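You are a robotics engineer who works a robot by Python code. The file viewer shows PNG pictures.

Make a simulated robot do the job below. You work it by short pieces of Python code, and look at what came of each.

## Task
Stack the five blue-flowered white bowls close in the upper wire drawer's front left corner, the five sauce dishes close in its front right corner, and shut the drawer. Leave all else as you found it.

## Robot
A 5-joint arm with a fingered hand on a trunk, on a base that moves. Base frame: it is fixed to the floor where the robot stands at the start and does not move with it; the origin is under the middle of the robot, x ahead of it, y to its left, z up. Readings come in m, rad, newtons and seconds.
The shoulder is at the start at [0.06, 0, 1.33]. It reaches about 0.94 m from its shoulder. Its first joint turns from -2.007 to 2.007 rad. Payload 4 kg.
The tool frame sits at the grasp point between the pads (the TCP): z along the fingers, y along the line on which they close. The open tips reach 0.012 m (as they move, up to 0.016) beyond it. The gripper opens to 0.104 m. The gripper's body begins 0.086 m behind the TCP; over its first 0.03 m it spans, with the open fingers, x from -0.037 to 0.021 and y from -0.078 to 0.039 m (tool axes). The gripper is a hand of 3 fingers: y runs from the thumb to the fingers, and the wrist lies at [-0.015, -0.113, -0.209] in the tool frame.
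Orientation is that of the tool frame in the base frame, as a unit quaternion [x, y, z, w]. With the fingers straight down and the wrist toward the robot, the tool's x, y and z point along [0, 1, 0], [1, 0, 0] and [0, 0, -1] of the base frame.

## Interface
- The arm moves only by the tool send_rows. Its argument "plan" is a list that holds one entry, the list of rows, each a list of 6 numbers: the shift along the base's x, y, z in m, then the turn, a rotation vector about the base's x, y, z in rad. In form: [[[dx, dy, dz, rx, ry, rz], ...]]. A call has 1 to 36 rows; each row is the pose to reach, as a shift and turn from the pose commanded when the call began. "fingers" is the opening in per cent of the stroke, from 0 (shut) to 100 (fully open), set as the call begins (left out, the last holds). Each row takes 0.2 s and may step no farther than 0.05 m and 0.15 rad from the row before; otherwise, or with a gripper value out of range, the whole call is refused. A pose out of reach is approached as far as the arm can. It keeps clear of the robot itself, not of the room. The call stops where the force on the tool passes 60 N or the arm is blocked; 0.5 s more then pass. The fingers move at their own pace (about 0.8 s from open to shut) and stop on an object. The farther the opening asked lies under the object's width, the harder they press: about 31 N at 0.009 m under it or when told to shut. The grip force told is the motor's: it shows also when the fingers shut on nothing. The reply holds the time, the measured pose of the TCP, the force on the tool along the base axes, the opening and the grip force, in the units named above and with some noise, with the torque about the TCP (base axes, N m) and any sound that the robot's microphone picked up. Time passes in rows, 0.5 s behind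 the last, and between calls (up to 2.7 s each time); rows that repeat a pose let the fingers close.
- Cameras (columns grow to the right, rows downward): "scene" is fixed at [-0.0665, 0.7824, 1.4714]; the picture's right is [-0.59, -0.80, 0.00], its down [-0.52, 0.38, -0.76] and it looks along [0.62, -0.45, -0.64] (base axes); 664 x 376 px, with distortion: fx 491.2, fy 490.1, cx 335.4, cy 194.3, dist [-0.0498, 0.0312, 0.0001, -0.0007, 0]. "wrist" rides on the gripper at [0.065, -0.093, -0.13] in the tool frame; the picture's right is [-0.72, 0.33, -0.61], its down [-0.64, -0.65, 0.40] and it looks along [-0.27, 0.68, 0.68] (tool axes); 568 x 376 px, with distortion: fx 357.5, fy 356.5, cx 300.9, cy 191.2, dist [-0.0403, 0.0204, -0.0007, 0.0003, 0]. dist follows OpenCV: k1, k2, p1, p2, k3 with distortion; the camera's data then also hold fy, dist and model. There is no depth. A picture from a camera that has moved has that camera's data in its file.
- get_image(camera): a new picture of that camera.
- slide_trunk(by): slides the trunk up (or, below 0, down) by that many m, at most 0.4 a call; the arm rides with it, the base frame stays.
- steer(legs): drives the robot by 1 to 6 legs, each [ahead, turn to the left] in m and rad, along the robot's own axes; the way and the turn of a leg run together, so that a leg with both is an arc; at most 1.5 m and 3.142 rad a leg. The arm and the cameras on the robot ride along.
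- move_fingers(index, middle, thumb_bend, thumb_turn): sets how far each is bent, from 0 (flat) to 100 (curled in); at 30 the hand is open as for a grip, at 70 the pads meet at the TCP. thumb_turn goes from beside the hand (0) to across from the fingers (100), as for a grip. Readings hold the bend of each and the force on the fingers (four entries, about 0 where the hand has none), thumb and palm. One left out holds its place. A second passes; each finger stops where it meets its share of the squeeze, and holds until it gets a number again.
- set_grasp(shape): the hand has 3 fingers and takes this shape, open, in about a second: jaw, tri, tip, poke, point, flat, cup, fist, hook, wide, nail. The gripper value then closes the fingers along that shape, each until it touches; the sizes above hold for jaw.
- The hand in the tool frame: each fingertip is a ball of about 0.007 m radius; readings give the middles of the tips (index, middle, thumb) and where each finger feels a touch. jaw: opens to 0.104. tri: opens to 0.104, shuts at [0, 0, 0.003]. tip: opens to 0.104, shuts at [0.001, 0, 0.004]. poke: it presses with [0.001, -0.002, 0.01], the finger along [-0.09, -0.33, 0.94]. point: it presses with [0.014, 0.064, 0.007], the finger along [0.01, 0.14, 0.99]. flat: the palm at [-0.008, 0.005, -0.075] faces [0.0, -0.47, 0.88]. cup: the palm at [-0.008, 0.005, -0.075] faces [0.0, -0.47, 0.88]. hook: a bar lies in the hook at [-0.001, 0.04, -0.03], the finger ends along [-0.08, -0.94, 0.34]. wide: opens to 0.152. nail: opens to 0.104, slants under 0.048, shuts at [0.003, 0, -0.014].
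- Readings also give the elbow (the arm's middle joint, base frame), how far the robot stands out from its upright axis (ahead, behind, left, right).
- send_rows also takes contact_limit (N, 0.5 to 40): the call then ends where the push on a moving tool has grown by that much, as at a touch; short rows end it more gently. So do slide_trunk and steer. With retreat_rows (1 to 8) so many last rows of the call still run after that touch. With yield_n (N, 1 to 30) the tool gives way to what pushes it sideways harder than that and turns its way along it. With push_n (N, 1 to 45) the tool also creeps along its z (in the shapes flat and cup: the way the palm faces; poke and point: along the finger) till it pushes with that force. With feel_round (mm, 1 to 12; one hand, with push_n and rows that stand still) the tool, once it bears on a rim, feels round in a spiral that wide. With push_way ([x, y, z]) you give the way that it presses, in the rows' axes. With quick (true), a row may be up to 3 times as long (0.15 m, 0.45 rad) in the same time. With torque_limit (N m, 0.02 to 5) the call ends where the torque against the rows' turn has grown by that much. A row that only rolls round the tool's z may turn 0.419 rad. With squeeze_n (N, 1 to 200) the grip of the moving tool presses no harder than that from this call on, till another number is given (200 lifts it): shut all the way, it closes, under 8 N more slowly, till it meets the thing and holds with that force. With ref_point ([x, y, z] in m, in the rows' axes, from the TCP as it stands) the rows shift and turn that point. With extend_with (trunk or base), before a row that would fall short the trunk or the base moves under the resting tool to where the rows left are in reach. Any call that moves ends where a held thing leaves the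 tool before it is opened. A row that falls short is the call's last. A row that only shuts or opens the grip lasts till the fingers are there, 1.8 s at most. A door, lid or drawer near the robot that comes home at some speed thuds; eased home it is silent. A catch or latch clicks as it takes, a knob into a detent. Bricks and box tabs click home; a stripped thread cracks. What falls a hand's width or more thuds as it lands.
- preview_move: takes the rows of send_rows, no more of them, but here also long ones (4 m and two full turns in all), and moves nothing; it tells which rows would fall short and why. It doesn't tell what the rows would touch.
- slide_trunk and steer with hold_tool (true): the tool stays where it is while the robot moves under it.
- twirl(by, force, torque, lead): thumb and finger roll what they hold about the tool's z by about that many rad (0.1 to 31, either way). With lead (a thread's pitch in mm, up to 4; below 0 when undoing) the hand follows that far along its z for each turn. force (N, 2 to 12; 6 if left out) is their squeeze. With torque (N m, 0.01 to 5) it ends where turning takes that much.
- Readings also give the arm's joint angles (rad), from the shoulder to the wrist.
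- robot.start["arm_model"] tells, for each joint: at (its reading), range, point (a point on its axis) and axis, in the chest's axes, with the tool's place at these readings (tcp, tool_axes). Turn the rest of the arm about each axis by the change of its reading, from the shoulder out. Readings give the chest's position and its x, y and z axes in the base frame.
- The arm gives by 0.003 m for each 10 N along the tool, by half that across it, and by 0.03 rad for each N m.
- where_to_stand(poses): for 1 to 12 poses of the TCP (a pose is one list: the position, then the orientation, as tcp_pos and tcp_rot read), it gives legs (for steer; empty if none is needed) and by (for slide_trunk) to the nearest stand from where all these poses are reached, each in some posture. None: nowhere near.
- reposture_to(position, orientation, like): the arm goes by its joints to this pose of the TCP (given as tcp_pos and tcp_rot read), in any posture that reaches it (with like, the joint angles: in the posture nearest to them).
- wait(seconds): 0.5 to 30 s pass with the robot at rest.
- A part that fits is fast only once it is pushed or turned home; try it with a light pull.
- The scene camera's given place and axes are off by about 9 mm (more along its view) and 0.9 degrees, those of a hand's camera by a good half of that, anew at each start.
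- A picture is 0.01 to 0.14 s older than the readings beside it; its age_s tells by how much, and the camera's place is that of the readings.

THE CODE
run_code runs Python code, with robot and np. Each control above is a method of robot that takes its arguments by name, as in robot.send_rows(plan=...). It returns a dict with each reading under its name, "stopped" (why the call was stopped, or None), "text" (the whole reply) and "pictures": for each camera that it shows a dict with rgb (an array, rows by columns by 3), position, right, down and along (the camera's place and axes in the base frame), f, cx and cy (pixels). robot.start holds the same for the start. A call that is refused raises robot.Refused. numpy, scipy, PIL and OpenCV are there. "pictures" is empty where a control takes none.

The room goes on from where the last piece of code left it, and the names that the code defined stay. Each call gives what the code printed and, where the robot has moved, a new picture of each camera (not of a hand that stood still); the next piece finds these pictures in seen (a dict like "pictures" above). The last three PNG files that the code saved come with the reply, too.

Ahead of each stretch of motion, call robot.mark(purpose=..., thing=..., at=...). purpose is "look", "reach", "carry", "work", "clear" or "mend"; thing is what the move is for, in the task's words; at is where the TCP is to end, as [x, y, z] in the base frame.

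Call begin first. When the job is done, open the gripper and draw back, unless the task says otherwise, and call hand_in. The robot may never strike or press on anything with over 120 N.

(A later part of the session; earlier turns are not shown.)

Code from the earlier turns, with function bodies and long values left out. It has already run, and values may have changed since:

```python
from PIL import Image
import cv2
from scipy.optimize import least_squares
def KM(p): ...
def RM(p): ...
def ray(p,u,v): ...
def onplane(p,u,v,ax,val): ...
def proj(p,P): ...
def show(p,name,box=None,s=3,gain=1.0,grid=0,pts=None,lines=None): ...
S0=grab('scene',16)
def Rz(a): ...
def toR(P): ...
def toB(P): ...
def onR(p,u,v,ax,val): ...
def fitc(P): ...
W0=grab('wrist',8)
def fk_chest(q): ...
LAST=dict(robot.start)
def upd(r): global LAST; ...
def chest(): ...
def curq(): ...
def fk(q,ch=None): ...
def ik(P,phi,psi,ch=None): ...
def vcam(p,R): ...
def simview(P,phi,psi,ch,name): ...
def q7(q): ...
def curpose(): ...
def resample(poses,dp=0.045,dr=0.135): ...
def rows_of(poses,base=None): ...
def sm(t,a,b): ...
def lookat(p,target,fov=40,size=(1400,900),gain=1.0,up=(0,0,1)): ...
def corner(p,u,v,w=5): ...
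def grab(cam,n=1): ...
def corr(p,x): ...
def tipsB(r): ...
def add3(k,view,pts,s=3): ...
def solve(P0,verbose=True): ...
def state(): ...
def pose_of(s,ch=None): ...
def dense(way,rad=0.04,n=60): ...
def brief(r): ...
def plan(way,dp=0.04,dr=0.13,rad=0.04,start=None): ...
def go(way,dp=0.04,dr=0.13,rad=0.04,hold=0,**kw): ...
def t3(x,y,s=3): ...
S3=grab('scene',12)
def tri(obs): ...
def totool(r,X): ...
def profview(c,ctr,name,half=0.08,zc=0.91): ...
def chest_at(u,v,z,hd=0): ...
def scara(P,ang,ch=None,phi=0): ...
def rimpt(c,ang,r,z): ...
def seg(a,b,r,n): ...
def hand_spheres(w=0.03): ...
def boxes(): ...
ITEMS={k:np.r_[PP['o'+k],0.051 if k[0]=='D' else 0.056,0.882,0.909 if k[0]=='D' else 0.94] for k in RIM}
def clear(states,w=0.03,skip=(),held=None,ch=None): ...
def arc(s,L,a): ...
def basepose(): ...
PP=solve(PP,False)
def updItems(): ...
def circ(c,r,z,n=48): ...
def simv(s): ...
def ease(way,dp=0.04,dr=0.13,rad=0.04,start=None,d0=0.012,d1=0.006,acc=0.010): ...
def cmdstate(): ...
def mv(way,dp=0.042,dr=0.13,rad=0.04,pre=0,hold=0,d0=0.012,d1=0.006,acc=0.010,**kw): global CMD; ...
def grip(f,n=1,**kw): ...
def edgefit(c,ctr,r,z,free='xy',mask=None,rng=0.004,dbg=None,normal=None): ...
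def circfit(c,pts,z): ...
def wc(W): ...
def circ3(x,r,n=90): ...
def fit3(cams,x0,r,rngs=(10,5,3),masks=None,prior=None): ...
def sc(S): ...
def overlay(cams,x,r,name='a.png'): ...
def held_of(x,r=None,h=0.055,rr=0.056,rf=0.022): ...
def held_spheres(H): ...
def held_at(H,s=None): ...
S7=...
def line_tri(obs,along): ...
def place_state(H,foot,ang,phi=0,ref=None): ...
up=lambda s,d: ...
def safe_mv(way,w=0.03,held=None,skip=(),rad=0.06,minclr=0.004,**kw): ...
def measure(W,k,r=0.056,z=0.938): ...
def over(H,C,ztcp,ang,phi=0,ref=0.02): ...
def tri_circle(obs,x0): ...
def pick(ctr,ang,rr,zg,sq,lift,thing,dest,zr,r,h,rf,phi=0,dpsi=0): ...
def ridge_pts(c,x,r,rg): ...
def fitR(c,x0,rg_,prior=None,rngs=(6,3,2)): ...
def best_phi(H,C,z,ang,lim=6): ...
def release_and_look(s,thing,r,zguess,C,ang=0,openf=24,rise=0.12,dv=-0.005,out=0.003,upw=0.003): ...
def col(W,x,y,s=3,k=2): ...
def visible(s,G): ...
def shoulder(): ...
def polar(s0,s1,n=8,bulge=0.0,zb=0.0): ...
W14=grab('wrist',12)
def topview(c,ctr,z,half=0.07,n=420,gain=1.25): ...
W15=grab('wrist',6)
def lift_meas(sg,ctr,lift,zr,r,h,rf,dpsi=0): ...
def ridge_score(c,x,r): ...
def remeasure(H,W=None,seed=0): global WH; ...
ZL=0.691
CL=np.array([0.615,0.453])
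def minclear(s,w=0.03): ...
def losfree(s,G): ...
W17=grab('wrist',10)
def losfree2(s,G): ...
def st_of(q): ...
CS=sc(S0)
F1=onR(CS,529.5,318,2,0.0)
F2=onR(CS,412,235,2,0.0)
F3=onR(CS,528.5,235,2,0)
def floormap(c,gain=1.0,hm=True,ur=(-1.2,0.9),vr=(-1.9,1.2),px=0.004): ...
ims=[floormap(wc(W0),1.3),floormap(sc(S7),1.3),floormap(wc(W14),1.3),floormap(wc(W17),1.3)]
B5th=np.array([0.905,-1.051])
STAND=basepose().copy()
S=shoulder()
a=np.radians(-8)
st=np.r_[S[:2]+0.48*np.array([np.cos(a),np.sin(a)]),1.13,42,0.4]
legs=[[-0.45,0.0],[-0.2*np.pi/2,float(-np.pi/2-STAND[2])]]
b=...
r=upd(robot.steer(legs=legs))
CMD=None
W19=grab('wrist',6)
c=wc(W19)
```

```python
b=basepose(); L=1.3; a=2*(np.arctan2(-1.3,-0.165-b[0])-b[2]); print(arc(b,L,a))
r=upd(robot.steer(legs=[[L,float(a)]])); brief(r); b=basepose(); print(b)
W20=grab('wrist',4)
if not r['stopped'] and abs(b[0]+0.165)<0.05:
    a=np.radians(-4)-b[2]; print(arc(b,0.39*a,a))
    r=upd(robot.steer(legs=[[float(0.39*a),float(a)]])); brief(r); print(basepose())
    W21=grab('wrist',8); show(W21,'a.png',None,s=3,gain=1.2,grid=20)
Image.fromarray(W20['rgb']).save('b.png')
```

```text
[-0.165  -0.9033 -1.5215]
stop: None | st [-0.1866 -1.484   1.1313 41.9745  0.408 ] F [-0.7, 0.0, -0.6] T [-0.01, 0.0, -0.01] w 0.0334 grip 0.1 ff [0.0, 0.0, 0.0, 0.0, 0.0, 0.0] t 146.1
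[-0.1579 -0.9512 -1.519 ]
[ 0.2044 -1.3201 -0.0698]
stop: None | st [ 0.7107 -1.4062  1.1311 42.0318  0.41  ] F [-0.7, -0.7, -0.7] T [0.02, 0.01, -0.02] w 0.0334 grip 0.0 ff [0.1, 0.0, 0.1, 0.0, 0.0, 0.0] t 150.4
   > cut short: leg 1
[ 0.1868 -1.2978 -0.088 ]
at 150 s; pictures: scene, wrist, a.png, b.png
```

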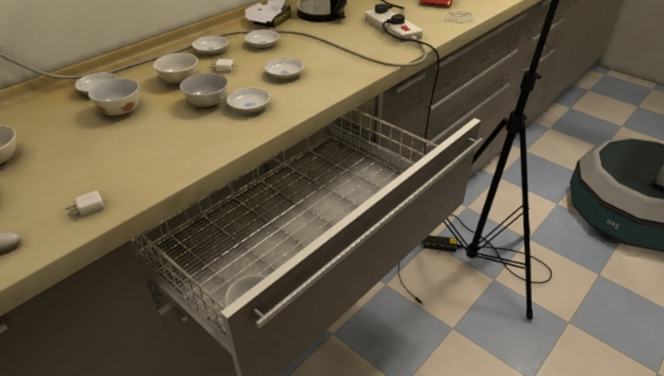

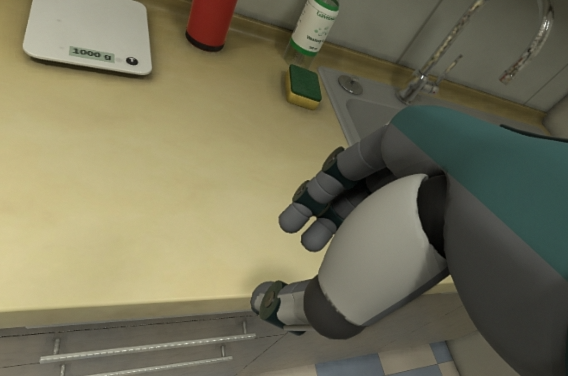

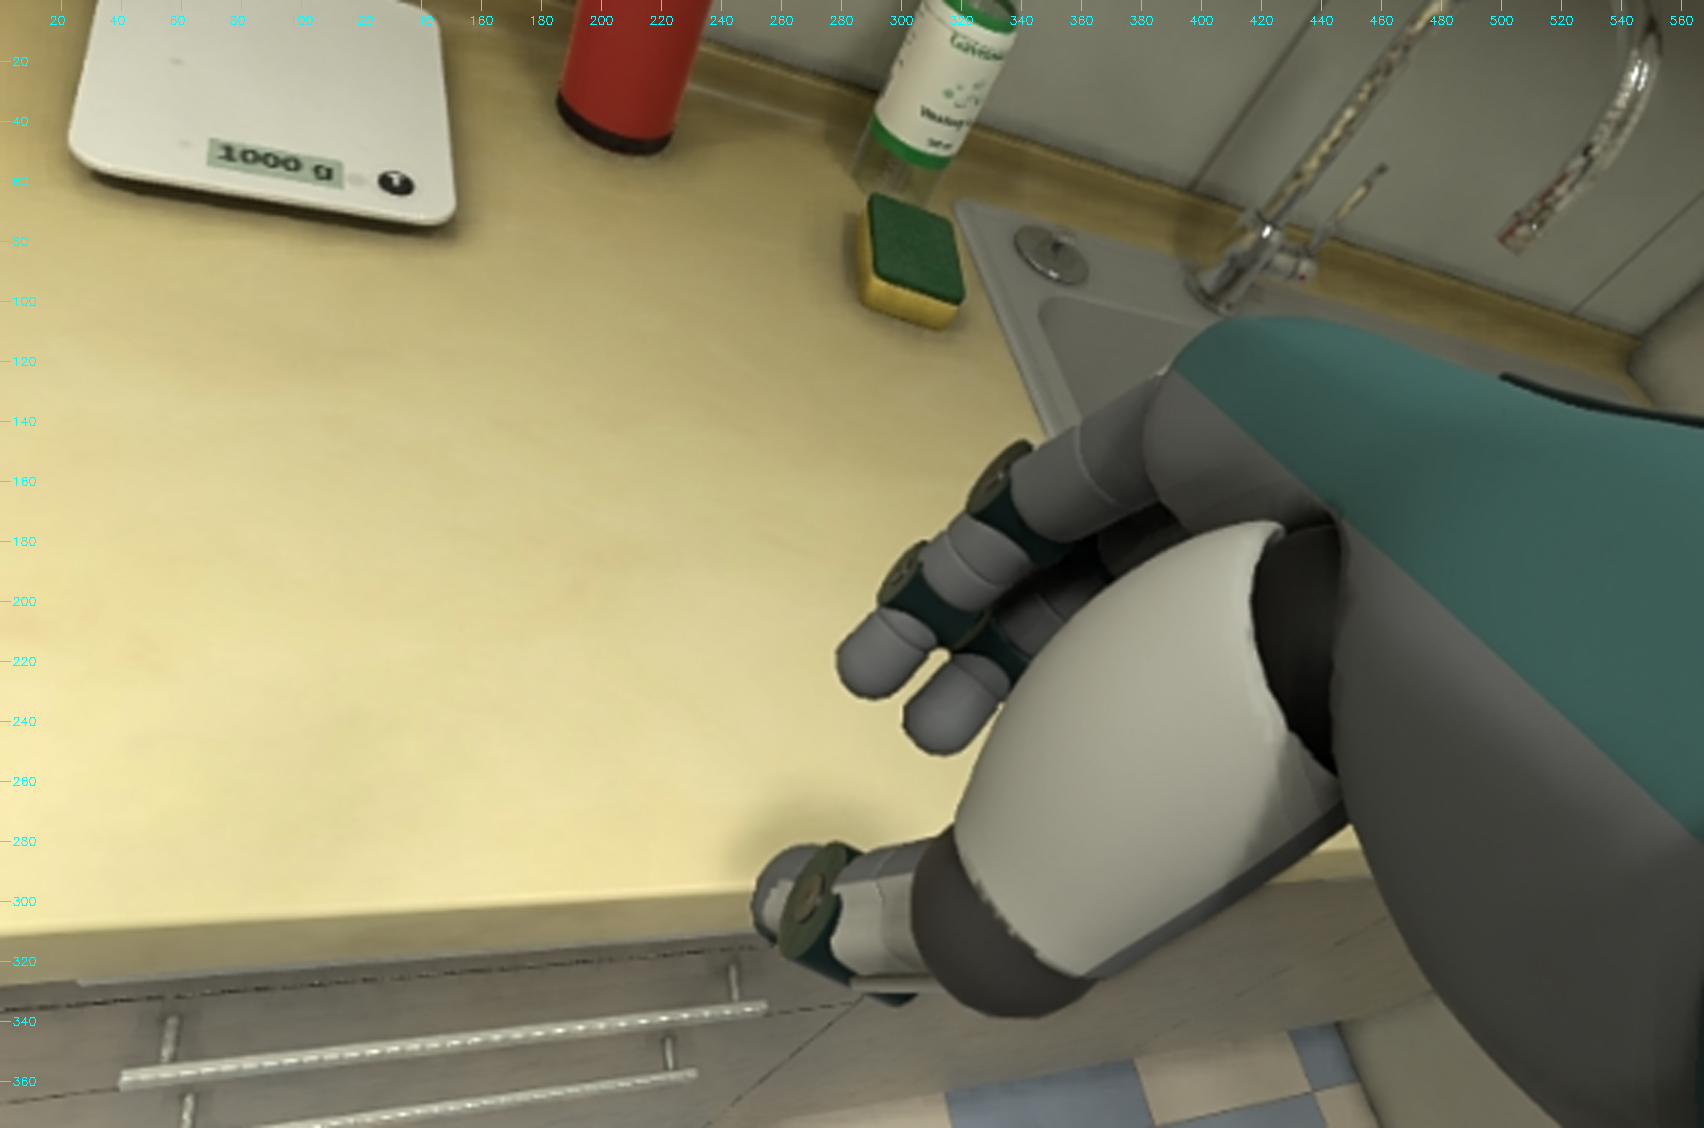

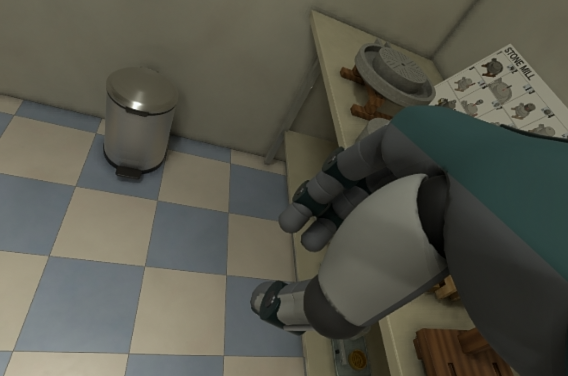

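```python
PP['oB11']=B5th.copy(); ITEMS['B11']=np.r_[B5th,0.056,0.882,0.94]; ang=-115
safe_mv([scara(rimpt(B5th,ang,0.0515,1.03),ang)])
W22=grab('wrist',6)
show(W22,'a.png',None,s=3,gain=1.1,grid=20,pts=proj(wc(W22),circ(B5th,0.056,0.938)))
```

```text
stop: None | st [ 0.8837 -1.0968  1.0319 -0.1952  2.3   ] F [-0.3, -0.3, -0.5] T [-0.01, 0.0, 0.03] w 0.0334 grip 0.0 ff [0.0, 0.1, 0.0, 0.0, 0.0, 0.0] t 154.2
at 154 s; pictures: scene, wrist, a.png
```

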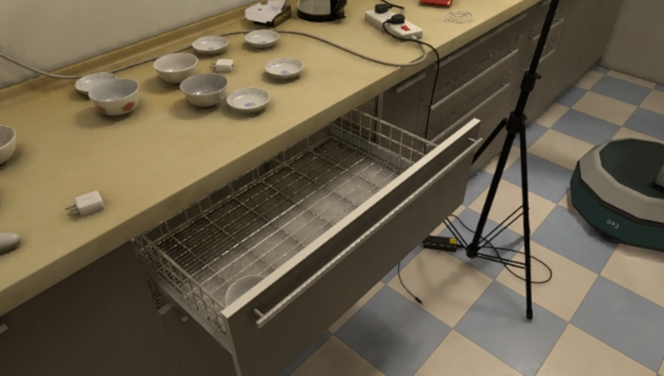

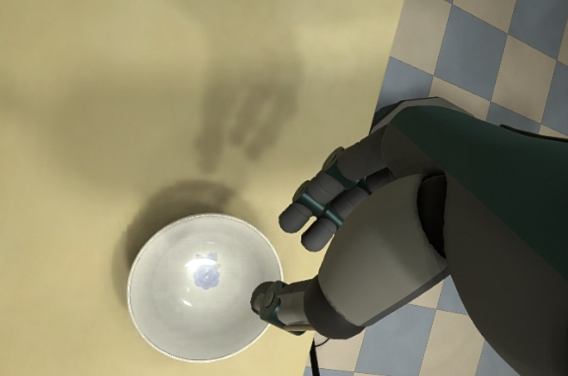

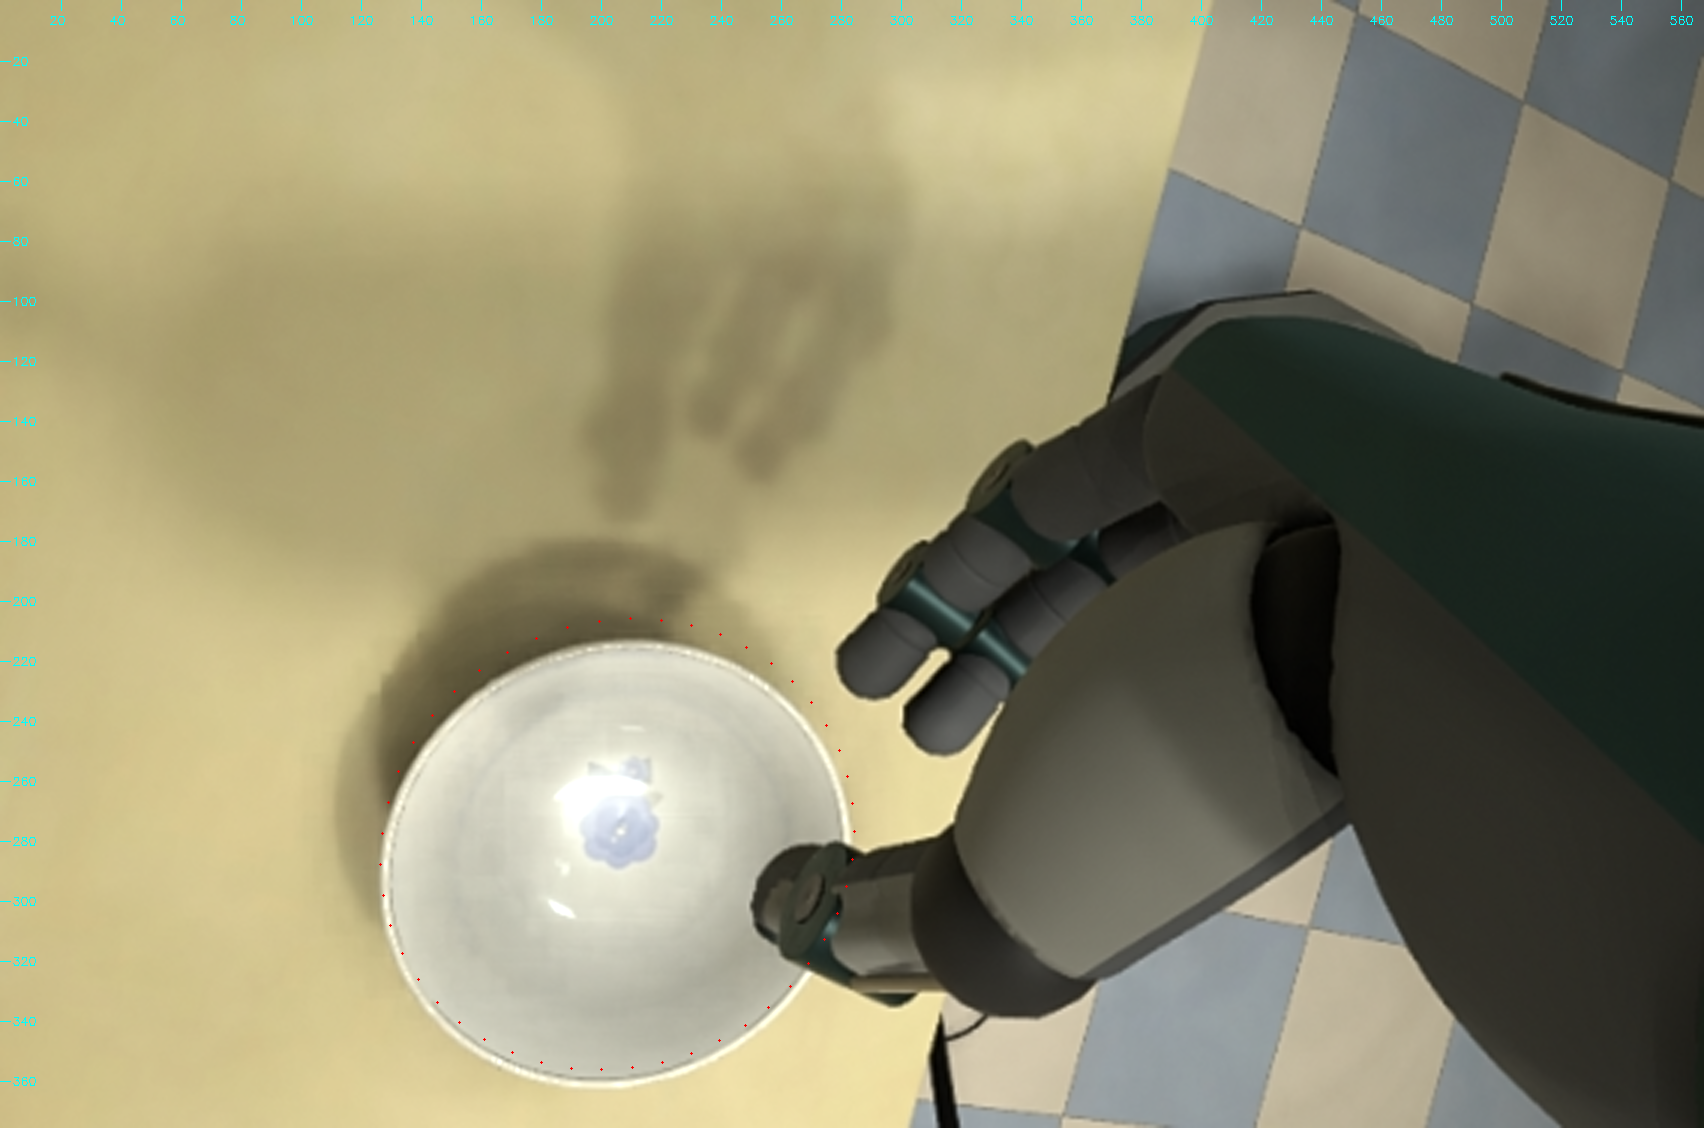

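```python
PP['oB11']=B5th+[0,0.004]; ctr=measure(W22,'B11'); xx=fitR(wc(W22),np.r_[ctr,0.938,0,0],0.0535,rngs=(3,2)); print(xx)
HB=pick(ctr,ang,0.051,0.9295,30,[-0.03,-0.012,0.08],'blue-flowered white bowl',[0.667,0.454,0.715],0.938,0.056,0.055,0.022); print(HB)
```

```text
B11 (array([ 0.9042, -1.0461,  0.0556]), np.float64(0.0001476499986002161), 77) was [ 0.905 -1.047]
(array([ 0.9042, -1.0457,  0.9369,  0.0012, -0.0067]), np.float64(0.06400841591593104), 116)
stop: None | st [ 0.8848 -1.0926  0.9297 -0.1379  2.307 ] F [0.3, -0.4, -0.6] T [0.03, -0.04, -0.01] w 0.0334 grip 0.1 ff [0.0, 0.1, 0.1, 0.0, 0.0, 0.0] t 155.8
stop: None | st [ 0.8845 -1.0932  0.9295 -0.1952  2.306 ] F [0.7, 0.0, 0.1] T [-0.09, 0.01, -0.01] w 0.0 grip 29.8 ff [17.3, 7.6, 0.0, 0.0, 24.6, 0.0] t 159.0
   > mean force: [-0.01, 0.04, -0.09]
   > touch: [[0.0054, -0.0033, 0.0043], [-0.0086, -0.0032, 0.0045], [0.0011, -0.0058, 0.0013]]
[[0.0054, 0.001, 0.0031], [-0.0099, -0.0003, 0.0029], [0.0014, -0.0114, 0.002]]
stop: None | st [ 0.8534 -1.1034  1.0116 -0.2525  2.304 ] F [-0.3, 0.8, -2.0] T [-0.08, 0.02, 0.02] w 0.0 grip 30.4 ff [17.1, 7.7, 0.0, 0.0, 25.0, 0.1] t 160.6
   > touch: [[0.0058, -0.0028, 0.0043], [-0.0108, -0.0045, 0.0029], [0.0003, -0.0065, 0.0016]]
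held was [ 0.8752 -1.0571  1.0207] [-0.1412  0.2818] now [ 0.8783 -1.0572  1.0253] [4.2555 0.9221] score 6.4 0.16030627177570123 55 rel [0.0249 0.0462 0.0137]
{'c': array([ 0.0029, -0.0502,  0.0204]), 'n': array([ 0.0425, -0.5481, -0.8353]), 'h': 0.055, 'r': 0.056, 'rf': 0.022}
at 161 s; pictures: scene, wrist, a.png
```

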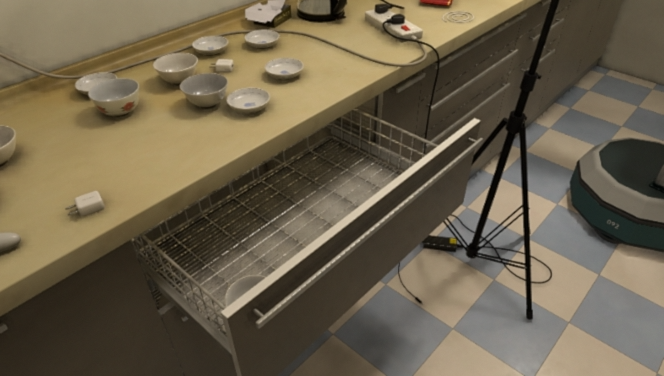

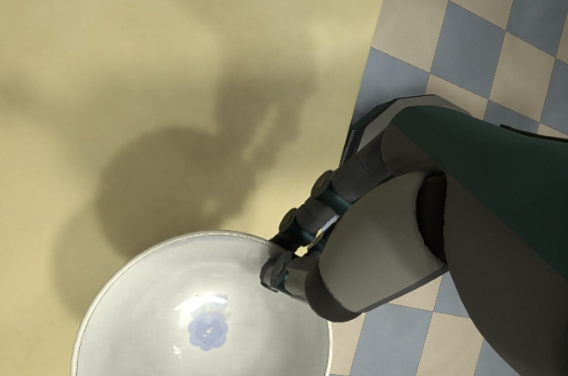

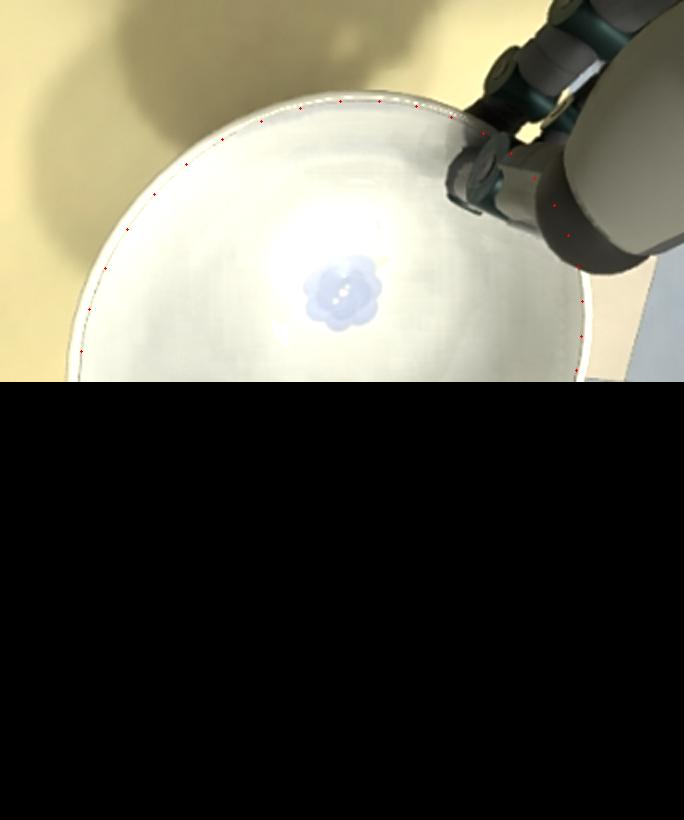

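```python
S=shoulder(); b=basepose(); a=b[2]+np.radians(33); st=np.r_[S[:2]+0.37*np.array([np.cos(a),np.sin(a)]),1.02,0,1.1]
print(pose_of(st)[2:4]); mv(polar(cmdstate(),st,n=4),dp=0.035)
def drive(legs):
    global CMD
    r=upd(robot.steer(legs=[[float(a),float(b)] for a,b in legs])); CMD=None; brief(r); print('base',basepose()); return r
b=basepose(); a=np.radians(-89)-b[2]; f=least_squares(lambda x:arc(b,x[0],a)[0]+0.165,[-0.55]); print(f.x,a,arc(b,f.x[0],a))
r=drive([[f.x[0],a]])
if not r['stopped']:
    b=basepose(); f=least_squares(lambda x:arc(b,x[0],x[1])[:2]-[-0.165,0.35],[-1.3,0]); print(f.x,[arc(b,f.x[0]*t,f.x[1]*t) for t in (0.3,0.5,0.7,1)])
    if all(abs(arc(b,f.x[0]*t,f.x[1]*t)[0]+0.165)<0.04 for t in (0.3,0.5,0.7)): r=drive([f.x])
```

```text
(array([-0.4732,  0.3207,  2.2319,  0.589 ,  1.1   ]), True)
stop: None | st [ 0.5702 -1.1302  1.0221 -0.1952  1.101 ] F [-0.4, 0.2, -1.9] T [-0.02, -0.1, 0.03] w 0.0 grip 30.0 ff [16.6, 8.2, 0.0, 0.1, 24.7, 0.0] t 163.8
   > touch: [[0.0051, -0.0039, 0.0039], [-0.0111, -0.0058, 0.0026], [0.0009, -0.0066, 0.0005]]
[-0.5653] -1.4653592965277538 [-0.165  -0.9203 -1.5533]
stop: None | st [ 0.0486 -1.2991  1.0219 -0.2525  1.107 ] F [-0.1, -0.3, -2.4] T [-0.08, 0.02, 0.01] w 0.0 grip 30.3 ff [17.6, 8.5, 0.0, 0.0, 25.6, 0.0] t 168.1
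   > touch: [[0.0056, -0.0047, 0.0036], [-0.0109, -0.0063, 0.0025], [-0.0003, -0.0069, 0.0008]]
   > cut short: leg 1
base [-0.1654 -0.9337 -1.551 ]
[-1.2834  0.    ] [array([-0.173 , -0.5487, -1.551 ]), array([-0.1781, -0.2921, -1.551 ]), array([-0.1832, -0.0355, -1.551 ]), array([-0.1908,  0.3495, -1.551 ])]
stop: None | st [ 0.0235 -0.0466  1.022  -0.1379  1.107 ] F [0.2, 0.4, -0.8] T [-0.1, 0.01, 0.02] w 0.0 grip 29.8 ff [16.0, 8.9, 0.1, 0.0, 24.4, 0.0] t 174.3
   > touch: [[0.0047, -0.0037, 0.0035], [-0.0093, -0.0048, 0.004], [0.0001, -0.0073, 0.0015]]
base [-0.1862  0.3215 -1.559 ]
at 174 s; pictures: scene, wrist
```

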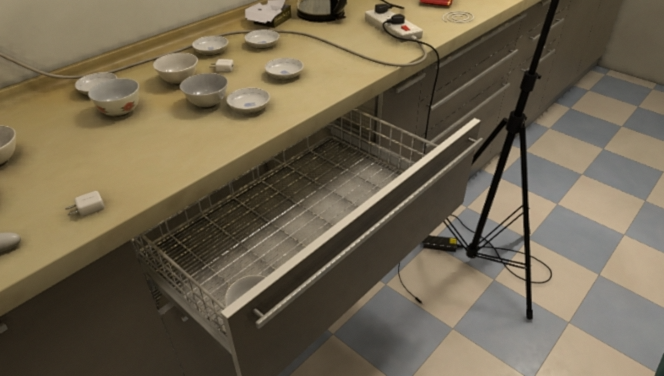

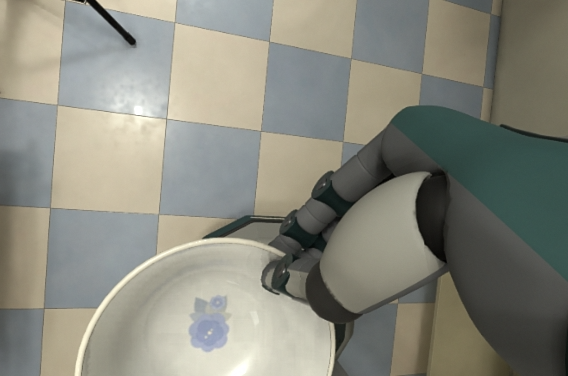

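```python
b=basepose(); a=-b[2]; R_=(b[1]-0.192)/(np.cos(0)-np.cos(b[2])); e=arc(b,R_*a,a); print(R_,e)
r=drive([[R_*a,a],[0.22-e[0],0]])
b=basepose()
f=least_squares(lambda x:(arc(b,x[0],x[1])-[0.483,0.192,0])*[1,1,0.08],[0.26,0.01]); print(f.x,arc(b,*f.x))
```

```text
0.1310781241635724 [-0.0551  0.192   0.    ]
stop: None | st [ 0.587   0.4132  1.0219 -0.2525  1.107 ] F [-0.3, -0.4, -1.5] T [-0.08, -0.07, -0.01] w 0.0 grip 30.2 ff [15.9, 9.1, 0.1, 0.0, 24.3, 0.0] t 180.6
   > touch: [[0.0048, -0.0038, 0.0023], [-0.0101, -0.0051, 0.0043], [-0.0004, -0.007, 0.001]]
base [0.2162 0.2036 0.012 ]
[ 0.2671 -0.0847] [ 0.4831  0.1955 -0.0727]
at 181 s; pictures: scene, wrist
```

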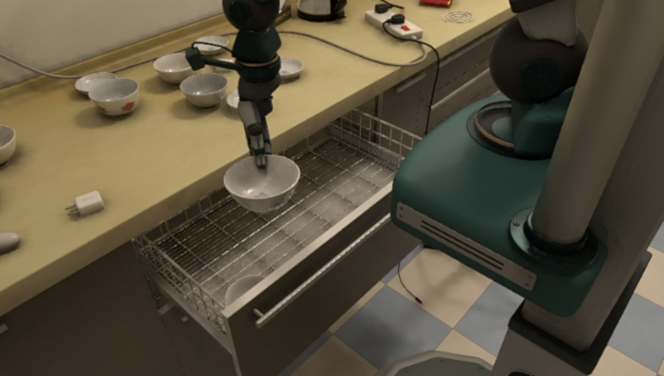

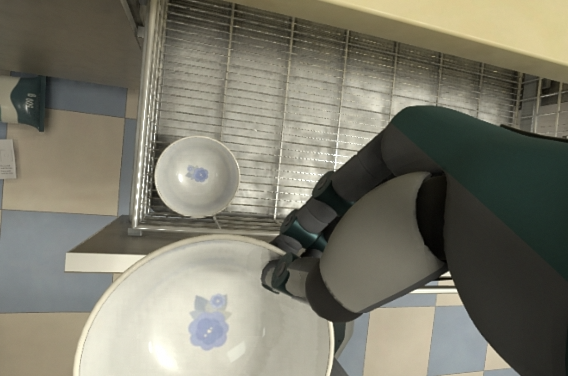

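```python
Wv=grab('wrist',6); xs=fit3([wc(Wv)],np.r_[CL,ZL,0,-0.09],0.056,rngs=(5,3),prior=lambda x:(x[2:]-[ZL,0,-0.09])/[0.001,0.02,0.02]); print('stack',xs)
HB=remeasure(HB,Wv)
s=over(HB,CL,ZL+0.066,0); print(s)
way=[scara([0.675,0.448,0.95],0),up(s,0.05)+[0.003,-0.003,0,0,0],s]
safe_mv(way,w=0,held=held_spheres(HB))
HB=remeasure(HB); print(HB)
```

```text
stack (array([ 0.615 ,  0.4519,  0.6913, -0.0003, -0.0909]), np.float64(0.13715912984752168), 82)
held was [0.546  0.4458 1.0359] [0.014  4.6219] now [0.5431 0.4454 1.0364] [1.1957 4.3243] score 6.52 0.1365790853447894 54 rel [-0.0439  0.0323  0.0145]
[0.6709 0.4527 0.757  0.     0.497 ]
  clr panel 0.0191 [0.671  0.4526 0.7578 0.     0.497 ] (44,)
  clr stackL 0.0195 [0.671  0.4526 0.7578 0.     0.497 ] (105,)
  clr railL 0.0241 [0.671  0.4526 0.7578 0.     0.497 ] (86,)
  clr counter 0.0342 [0.6741 0.4494 0.8388 0.     0.4941] (23,)
stop: None | st [ 0.6697  0.4527  0.7567 -0.0233  0.496 ] F [-0.4, -0.2, -1.9] T [0.02, -0.07, 0.04] w 0.0 grip 30.0 ff [15.9, 9.1, 0.0, 0.0, 24.3, 0.0] t 183.8
   > touch: [[0.0044, -0.0035, 0.003], [-0.0106, -0.005, 0.0035], [0.0, -0.0074, 0.0009]]
held was [0.6152 0.4536 0.7712] [-1.2851  4.1809] now [0.6162 0.4541 0.7695] [-0.4437  2.9501] score 6.39 0.05176120266689503 55 rel [-0.0535  0.0014  0.0128]
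{'c': array([ 0.0014, -0.0504,  0.022 ]), 'n': array([ 0.008 , -0.5602, -0.8283]), 'h': 0.055, 'r': 0.056, 'rf': 0.022}
at 184 s; pictures: scene, wrist, a.png
```

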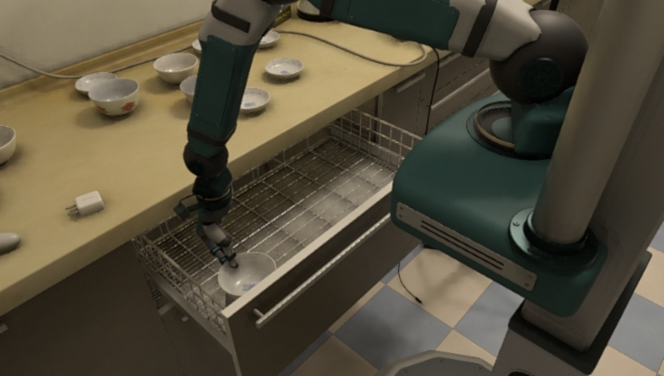

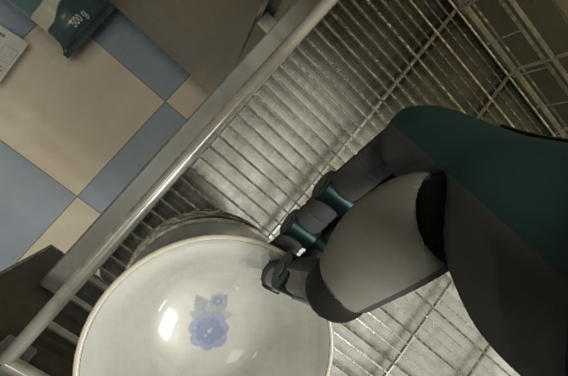

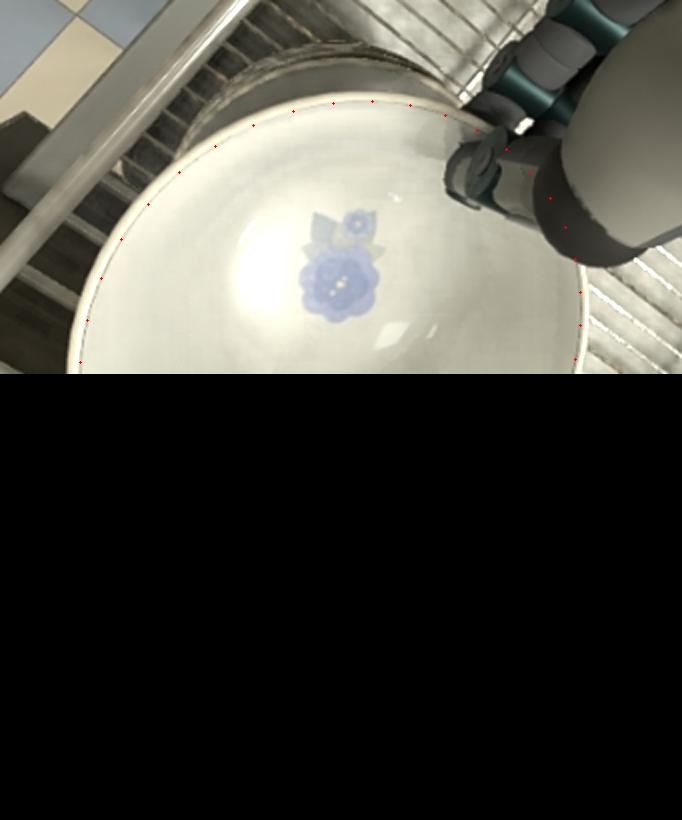

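```python
s=over(HB,CL+[0.0005,0],0.7125,0); print(s)
r=mv([s],dp=0.005,d0=0.005,d1=0.003,contact_limit=2.5,rad=0.005)
x,W23=release_and_look(cmdstate(),'blue-flowered white bowl',0.056,ZL+0.013,CL,rise=0.11)
S23=grab('scene',12); show(S23,'c.png',(190,240,300,340),s=9,gain=1.8)
```

```text
[0.67   0.4519 0.7125 0.     0.4967]
stop: None | st [0.6689 0.4521 0.7112 0.034  0.496 ] F [0.8, 0.3, -2.1] T [0.02, -0.07, -0.02] w 0.0 grip 29.6 ff [15.7, 10.6, 0.0, 0.0, 25.2, 0.0] t 186.3
   > touch: [[0.0052, -0.0044, 0.0029], [-0.0073, -0.0037, 0.0056], [-0.0001, -0.0072, 0.0011]]
stop: None | st [0.6729 0.4517 0.7145 0.0913 0.501 ] F [0.5, 1.0, 0.5] T [-0.01, 0.0, -0.03] w 0.0248 grip 0.1 ff [0.0, 0.1, 0.0, 0.0, 0.0, 0.0] t 187.4
stop: None | st [0.6753 0.4481 0.8249 0.0913 0.482 ] F [0.1, -0.2, -0.3] T [-0.02, 0.0, -0.02] w 0.0299 grip 0.0 ff [0.1, 0.1, 0.1, 0.0, 0.0, 0.1] t 189.3
top rim [0.6147 0.4524 0.7048] tilt [-0.3703 -3.1381] 0.1479296570313907 80
ridge [0.6147 0.4525 0.705 ] tilt [ 0.1597 -3.0267] 0.020812386402574556 112
at 189 s; pictures: scene, wrist, a.png, b.png, c.png
```

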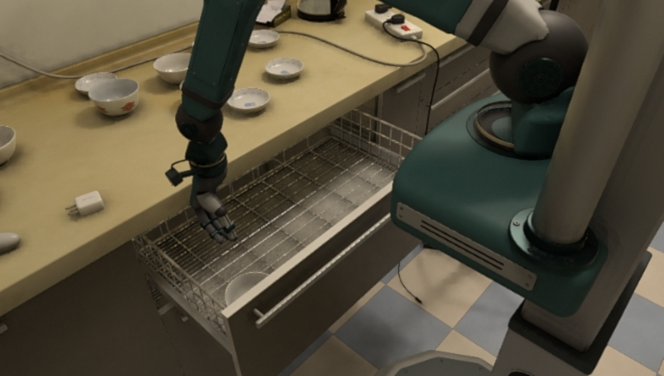

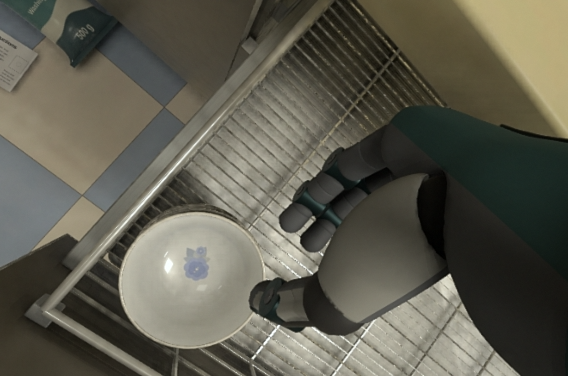

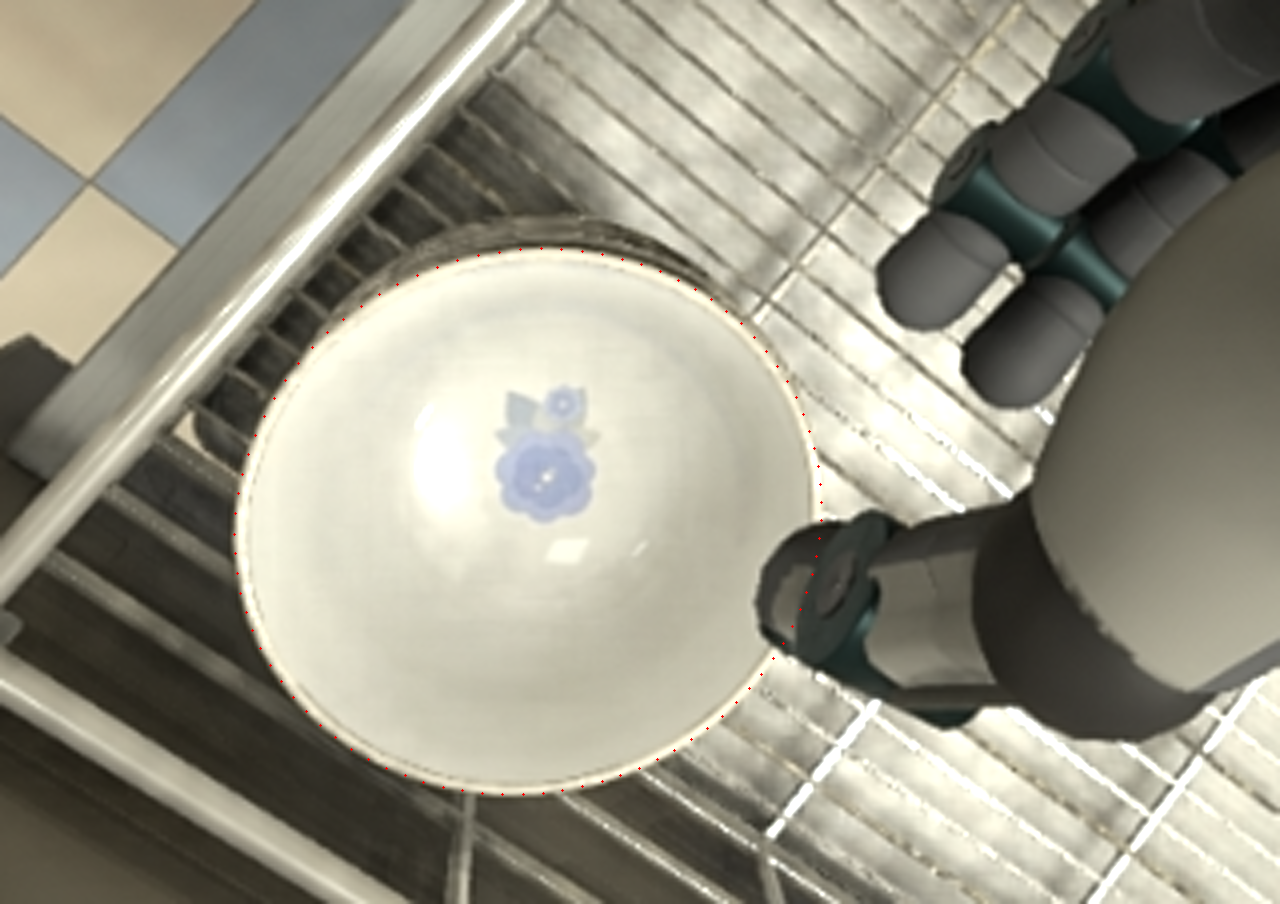

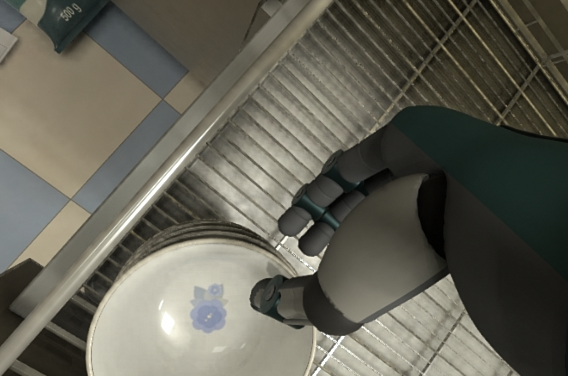

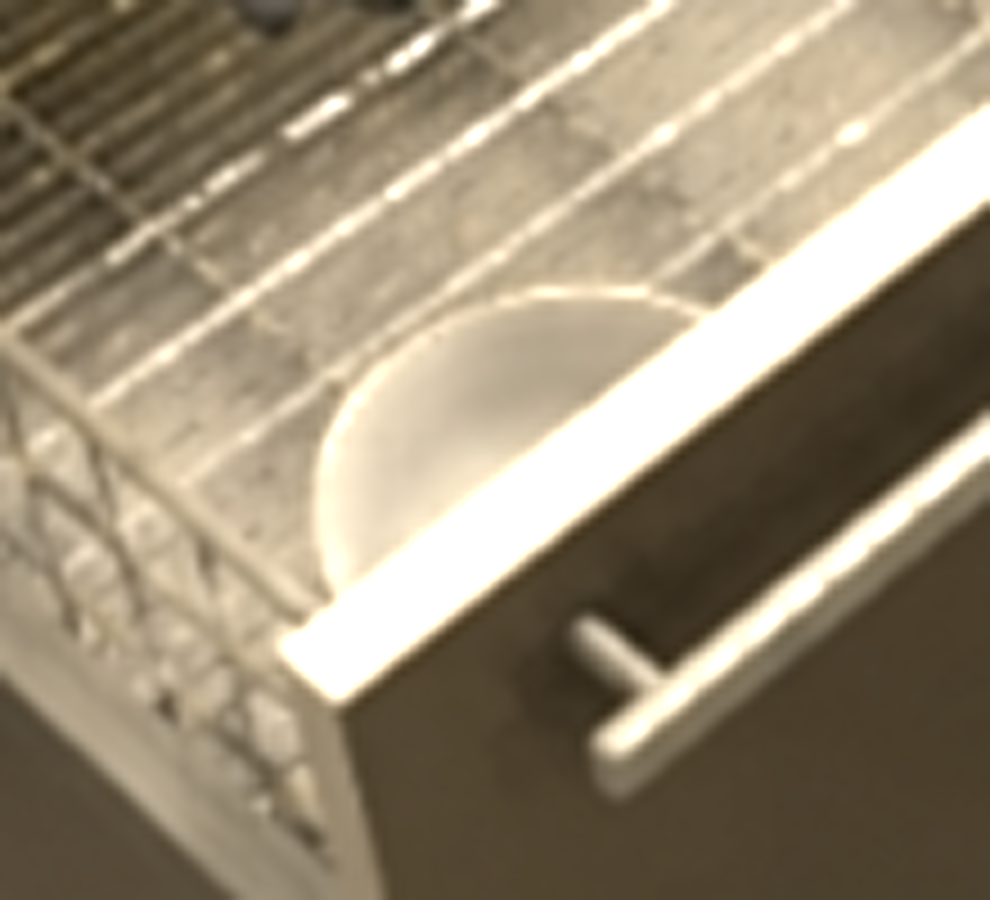

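```python
ZL=0.705; ITEMS['stackL']=np.r_[CL,0.056,0.596,ZL+0.004]; ITEMS.pop('B11',None)
c=wc(W17)
print('right rail',onR(c,*t3(1243,78),2,0.7327),onR(c,*t3(1228,312),2,0.7327),onR(sc(S3),354,109.3,2,0.7327),onR(sc(S3),435,145,2,0.7327))
print('right bottom',onR(c,*t3(1066,100),2,0.596),onR(c,*t3(1066,380),2,0.596),'left top',onR(c,*t3(135,1000),2,0.7327),'front',onR(c,*t3(870,607),2,0.7327))
print('cross',[onR(c,*t3(*p),2,0.596)[1].round(4) for p in [(220,495),(498,618),(660,552),(790,497),(897,452),(985,415)]])
print('D3',measure(W15,'D3',0.051,0.909)); 
ch=chest_at(0.483,0.197,1.2198,-0.03)
for k in ('D5','D4','D3','D2','D1'):
    o=[]
    for a in range(-180,180,15):
        s=scara(rimpt(PP['o'+k],a,0.049,0.9035),a,ch)
        if pose_of(s,ch)[3]:
            import io,contextlib
            b=io.StringIO()
            with contextlib.redirect_stdout(b): clear([s],w=0.02,skip=(k,'counter'),ch=ch)
            t=b.getvalue().split(); o.append((a,round(np.degrees(s[4])),float(t[2]) if t else 0.05))
    print(k,[x for x in o if x[2]>0.008])
```

```text
right rail [ 0.7818 -0.1888  0.7327] [ 0.6281 -0.1929  0.7327] [ 0.8991 -0.1866  0.7327] [ 0.616  -0.1892  0.7327]
right bottom [ 0.7707 -0.1875  0.596 ] [ 0.5584 -0.1929  0.596 ] left top [0.551  0.5202 0.7327] front [0.5496 0.1891 0.7327]
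cross [np.float64(0.42), np.float64(0.3182), np.float64(0.217), np.float64(0.1161), np.float64(0.0151), np.float64(-0.0843)]
D3 (array([ 1.1815, -0.0955,  0.051 ]), np.float64(5.88323404971669e-05), 39) was [ 1.1812 -0.0944]
D3 [ 1.1815 -0.0955]
D5 [(-165, 159, 0.05), (-150, 140, 0.05), (-135, 122, 0.05), (-120, 105, 0.05), (-105, 89, 0.0462), (-90, 74, 0.0283), (-75, 59, 0.0196), (-60, 46, 0.0155), (-45, 33, 0.0274), (-30, 20, 0.0228), (90, -81, 0.0113), (105, -96, 0.0281), (120, -111, 0.0414), (135, -127, 0.0499), (150, -144, 0.05), (165, -163, 0.05)]
D4 [(-180, 153, 0.05), (-165, 135, 0.05), (-150, 118, 0.05), (-135, 102, 0.05), (-120, 86, 0.05), (-105, 71, 0.05), (-90, 57, 0.05), (-75, 43, 0.05), (-60, 30, 0.05), (-45, 17, 0.05), (-30, 4, 0.0497), (-15, -9, 0.046), (0, -22, 0.0479), (15, -35, 0.0296), (30, -48, 0.0215), (45, -61, 0.019), (60, -75, 0.0338), (75, -89, 0.0462), (90, -104, 0.0284), (105, -119, 0.0197), (120, -136, 0.0156), (135, -153, 0.0276), (150, -170, 0.05), (165, 171, 0.05)]
D3 [(-180, 154, 0.05), (-165, 137, 0.05), (-150, 120, 0.05), (-135, 104, 0.05), (-120, 89, 0.05), (90, -107, 0.0087), (105, -123, 0.0351), (120, -139, 0.0398), (135, -155, 0.05), (165, 171, 0.0459)]
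D2 [(-165, 150, 0.0287), (-150, 133, 0.0122), (120, -127, 0.009), (135, -143, 0.0094)]
D1 [(-135, 146, 0.0222), (-120, 129, 0.0174)]
at 189 s; pictures: none, as the robot has not moved
```

```python
PP['oD3']=np.array([1.1815,-0.0955])
ang=112; ch=chest_at(0.483,0.197,1.2198,-0.03)
sh=scara(rimpt(PP['oD5'],ang,0.052,1.0),ang,ch); qh=pose_of(sh,ch)[2]; s_pre=st_of(qh); print(sh,s_pre)
robot.mark(purpose='reach',thing='sauce dish',at=[float(v) for v in toB(rimpt(PP['oD5'],ang,0.049,0.904))])
safe_mv([scara([0.675,0.44,0.96],0),s_pre],fingers=19)
b=basepose(); r=drive([[0.483-b[0],-0.03-b[2]]])
W24=grab('wrist',6); S24=grab('scene',3)
ctr=measure(W24,'D5',0.051,0.909); print(fitR(wc(W24),np.r_[ctr,0.909,0,0],0.0486,rngs=(3,2)))
show(W24,'a.png',None,s=2,gain=1.1,pts=proj(wc(W24),circ(ctr,0.051,0.909))); print(LAST['fingertips'])
```

```text
[ 0.9069  0.2196  1.      0.     -1.7839] [ 0.6408  0.2459  0.9996  0.     -1.7839]
  clr counter 0.0322 [0.676  0.4469 0.8255 0.     0.4817] (23,)
stop: None | st [ 0.6406  0.2472  0.9997 -0.0806 -1.784 ] F [0.2, 0.3, 0.6] T [0.0, 0.02, 0.01] w 0.0208 grip 0.1 ff [0.0, 0.0, 0.1, 0.0, 0.0, 0.0] t 194.4
stop: None | st [ 0.9059  0.2305  1.0005 -0.0806 -1.784 ] F [-0.3, 0.0, 0.1] T [-0.01, 0.0, 0.0] w 0.0208 grip 0.0 ff [0.1, 0.1, 0.1, 0.0, 0.0, 0.0] t 196.4
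base [ 0.484   0.2052 -0.022 ]
D5 (array([0.9265, 0.1694, 0.0512]), np.float64(7.172784651057751e-05), 79) was [0.9264 0.1713]
(array([ 0.9265,  0.1695,  0.9095, -0.0086,  0.0018]), np.float64(0.03801956808356589), 113)
[[0.0057, 0.018, 0.0037], [-0.0113, 0.0163, 0.0045], [-0.0004, -0.0178, 0.003]]
at 196 s; pictures: scene, wrist, a.png
```

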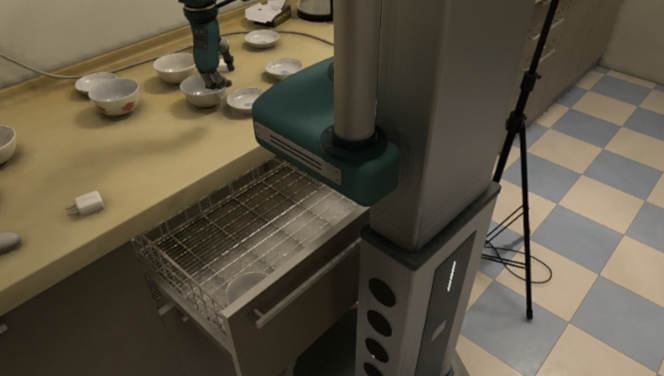

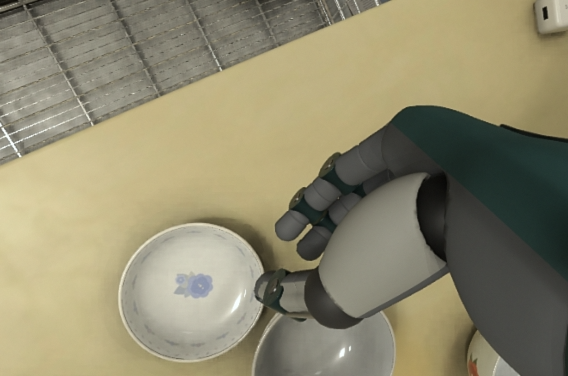

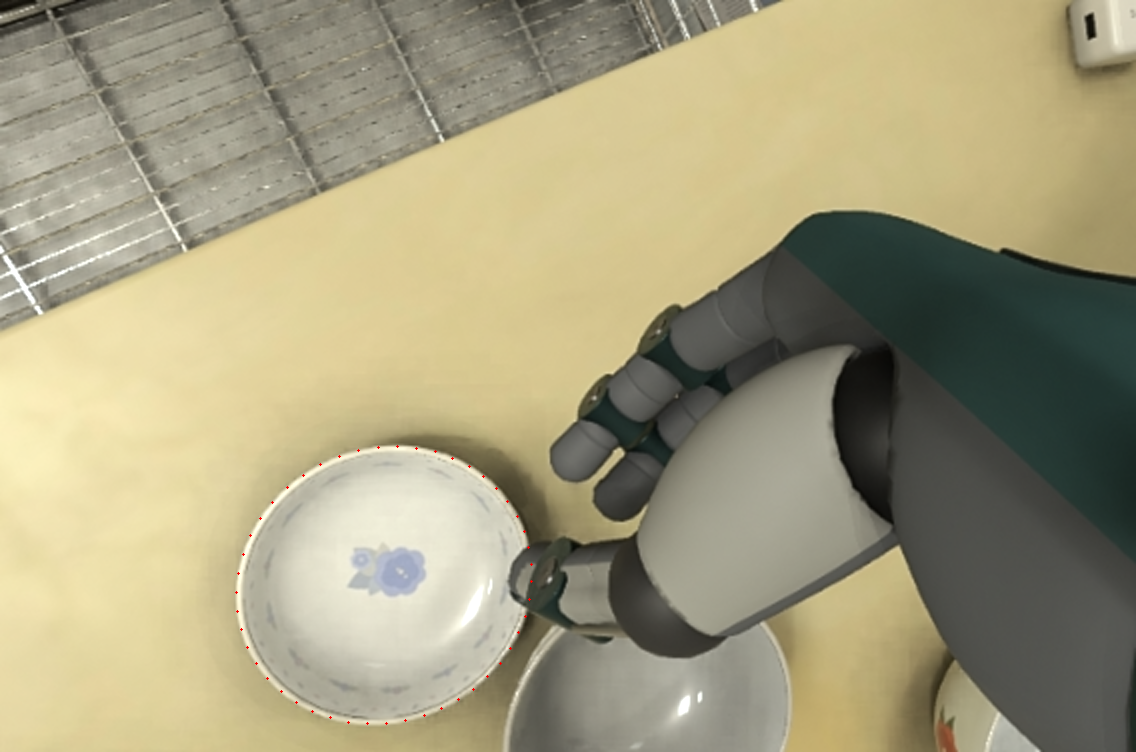

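```python
def pick_dish(ctr,ang,lift,dest,dpsi=0,sq=26,zg=0.9042,rr=0.0478):
    sg=scara(rimpt(ctr,ang,rr,zg),ang); pre=scara(rimpt(ctr,ang,rr+0.013,zg+0.02),ang)
    pre2=scara(rimpt(ctr,ang,rr+0.013,zg+0.05),ang)
    r=mv([pre2,pre,sg],dp=0.024,rad=0.012,d1=0.004,acc=0.006)
    print(LAST['fingertips'])
    grip(0,n=1,squeeze_n=sq); print(LAST['fingertips'])
    if LAST['finger forces'][4]<3: print('NO GRIP?'); return None
    robot.mark(purpose='carry',thing='sauce dish',at=[float(v) for v in toB(dest)])
    return lift_meas(sg,ctr,lift,0.9095,0.0511,0.026,0.027,dpsi)
clear([scara(rimpt(ctr,ang,0.0478,0.9042),ang)],w=0.02,skip=('D5',))
HD=pick_dish(ctr,ang,[-0.012,-0.01,0.08],[0.657,-0.12,0.617]); print(HD)
```

```text
clr counter 0.0012 [ 0.9086  0.2137  0.9042  0.     -1.8204] (0,)
  clr B5 0.0354 [ 0.9086  0.2137  0.9042  0.     -1.8204] (35,)
stop: None | st [ 0.9084  0.2134  0.9068 -0.2525 -1.822 ] F [-2.3, 2.4, 6.4] T [0.21, 0.08, 0.06] w 0.021 grip 0.1 ff [0.1, 6.2, 0.0, 0.0, 0.1, 0.0] t 198.3
   > touch: [-, [-0.0114, 0.0335, 0.0002], -]
[[0.0057, 0.018, 0.0037], [-0.0107, 0.0146, 0.0032], [-0.0004, -0.0178, 0.003]]
stop: None | st [ 0.9102  0.2125  0.9023 -0.1952 -1.824 ] F [0.1, -0.6, -0.5] T [-0.01, 0.01, -0.02] w 0.0009 grip 25.9 ff [14.8, 9.5, 0.0, 0.1, 23.2, 0.0] t 199.8
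   > mean force: [-0.15, 0.34, 1.13]
   > touch: [[0.0062, 0.0003, 0.0033], [-0.0076, 0.0014, 0.0031], [0.0006, -0.0018, 0.0014]]
[[0.0063, 0.0052, 0.0035], [-0.0089, 0.0049, 0.003], [0.0009, -0.0063, 0.0024]]
stop: None | st [ 0.899   0.2041  0.9829 -0.1379 -1.824 ] F [0.0, 0.1, -1.1] T [0.04, 0.03, 0.0] w 0.0008 grip 25.6 ff [14.8, 9.0, 0.1, 0.0, 22.7, 0.0] t 201.5
   > touch: [[0.0055, 0.0006, 0.0029], [-0.0077, -0.0004, 0.0028], [0.0014, -0.0028, 0.002]]
held was [0.9161 0.1596 0.9891] [-0.0879 -0.0213] now [0.911  0.1589 0.9874] [ 1.8499 -0.8966] score 6.22 0.017508535422749362 62 rel [ 0.012  -0.0453  0.0045]
{'c': array([ 0.0049, -0.0399,  0.0245]), 'n': array([ 0.0265, -0.6223, -0.7823]), 'h': 0.026, 'r': 0.0511, 'rf': 0.027}
at 201 s; pictures: scene, wrist, a.png
```

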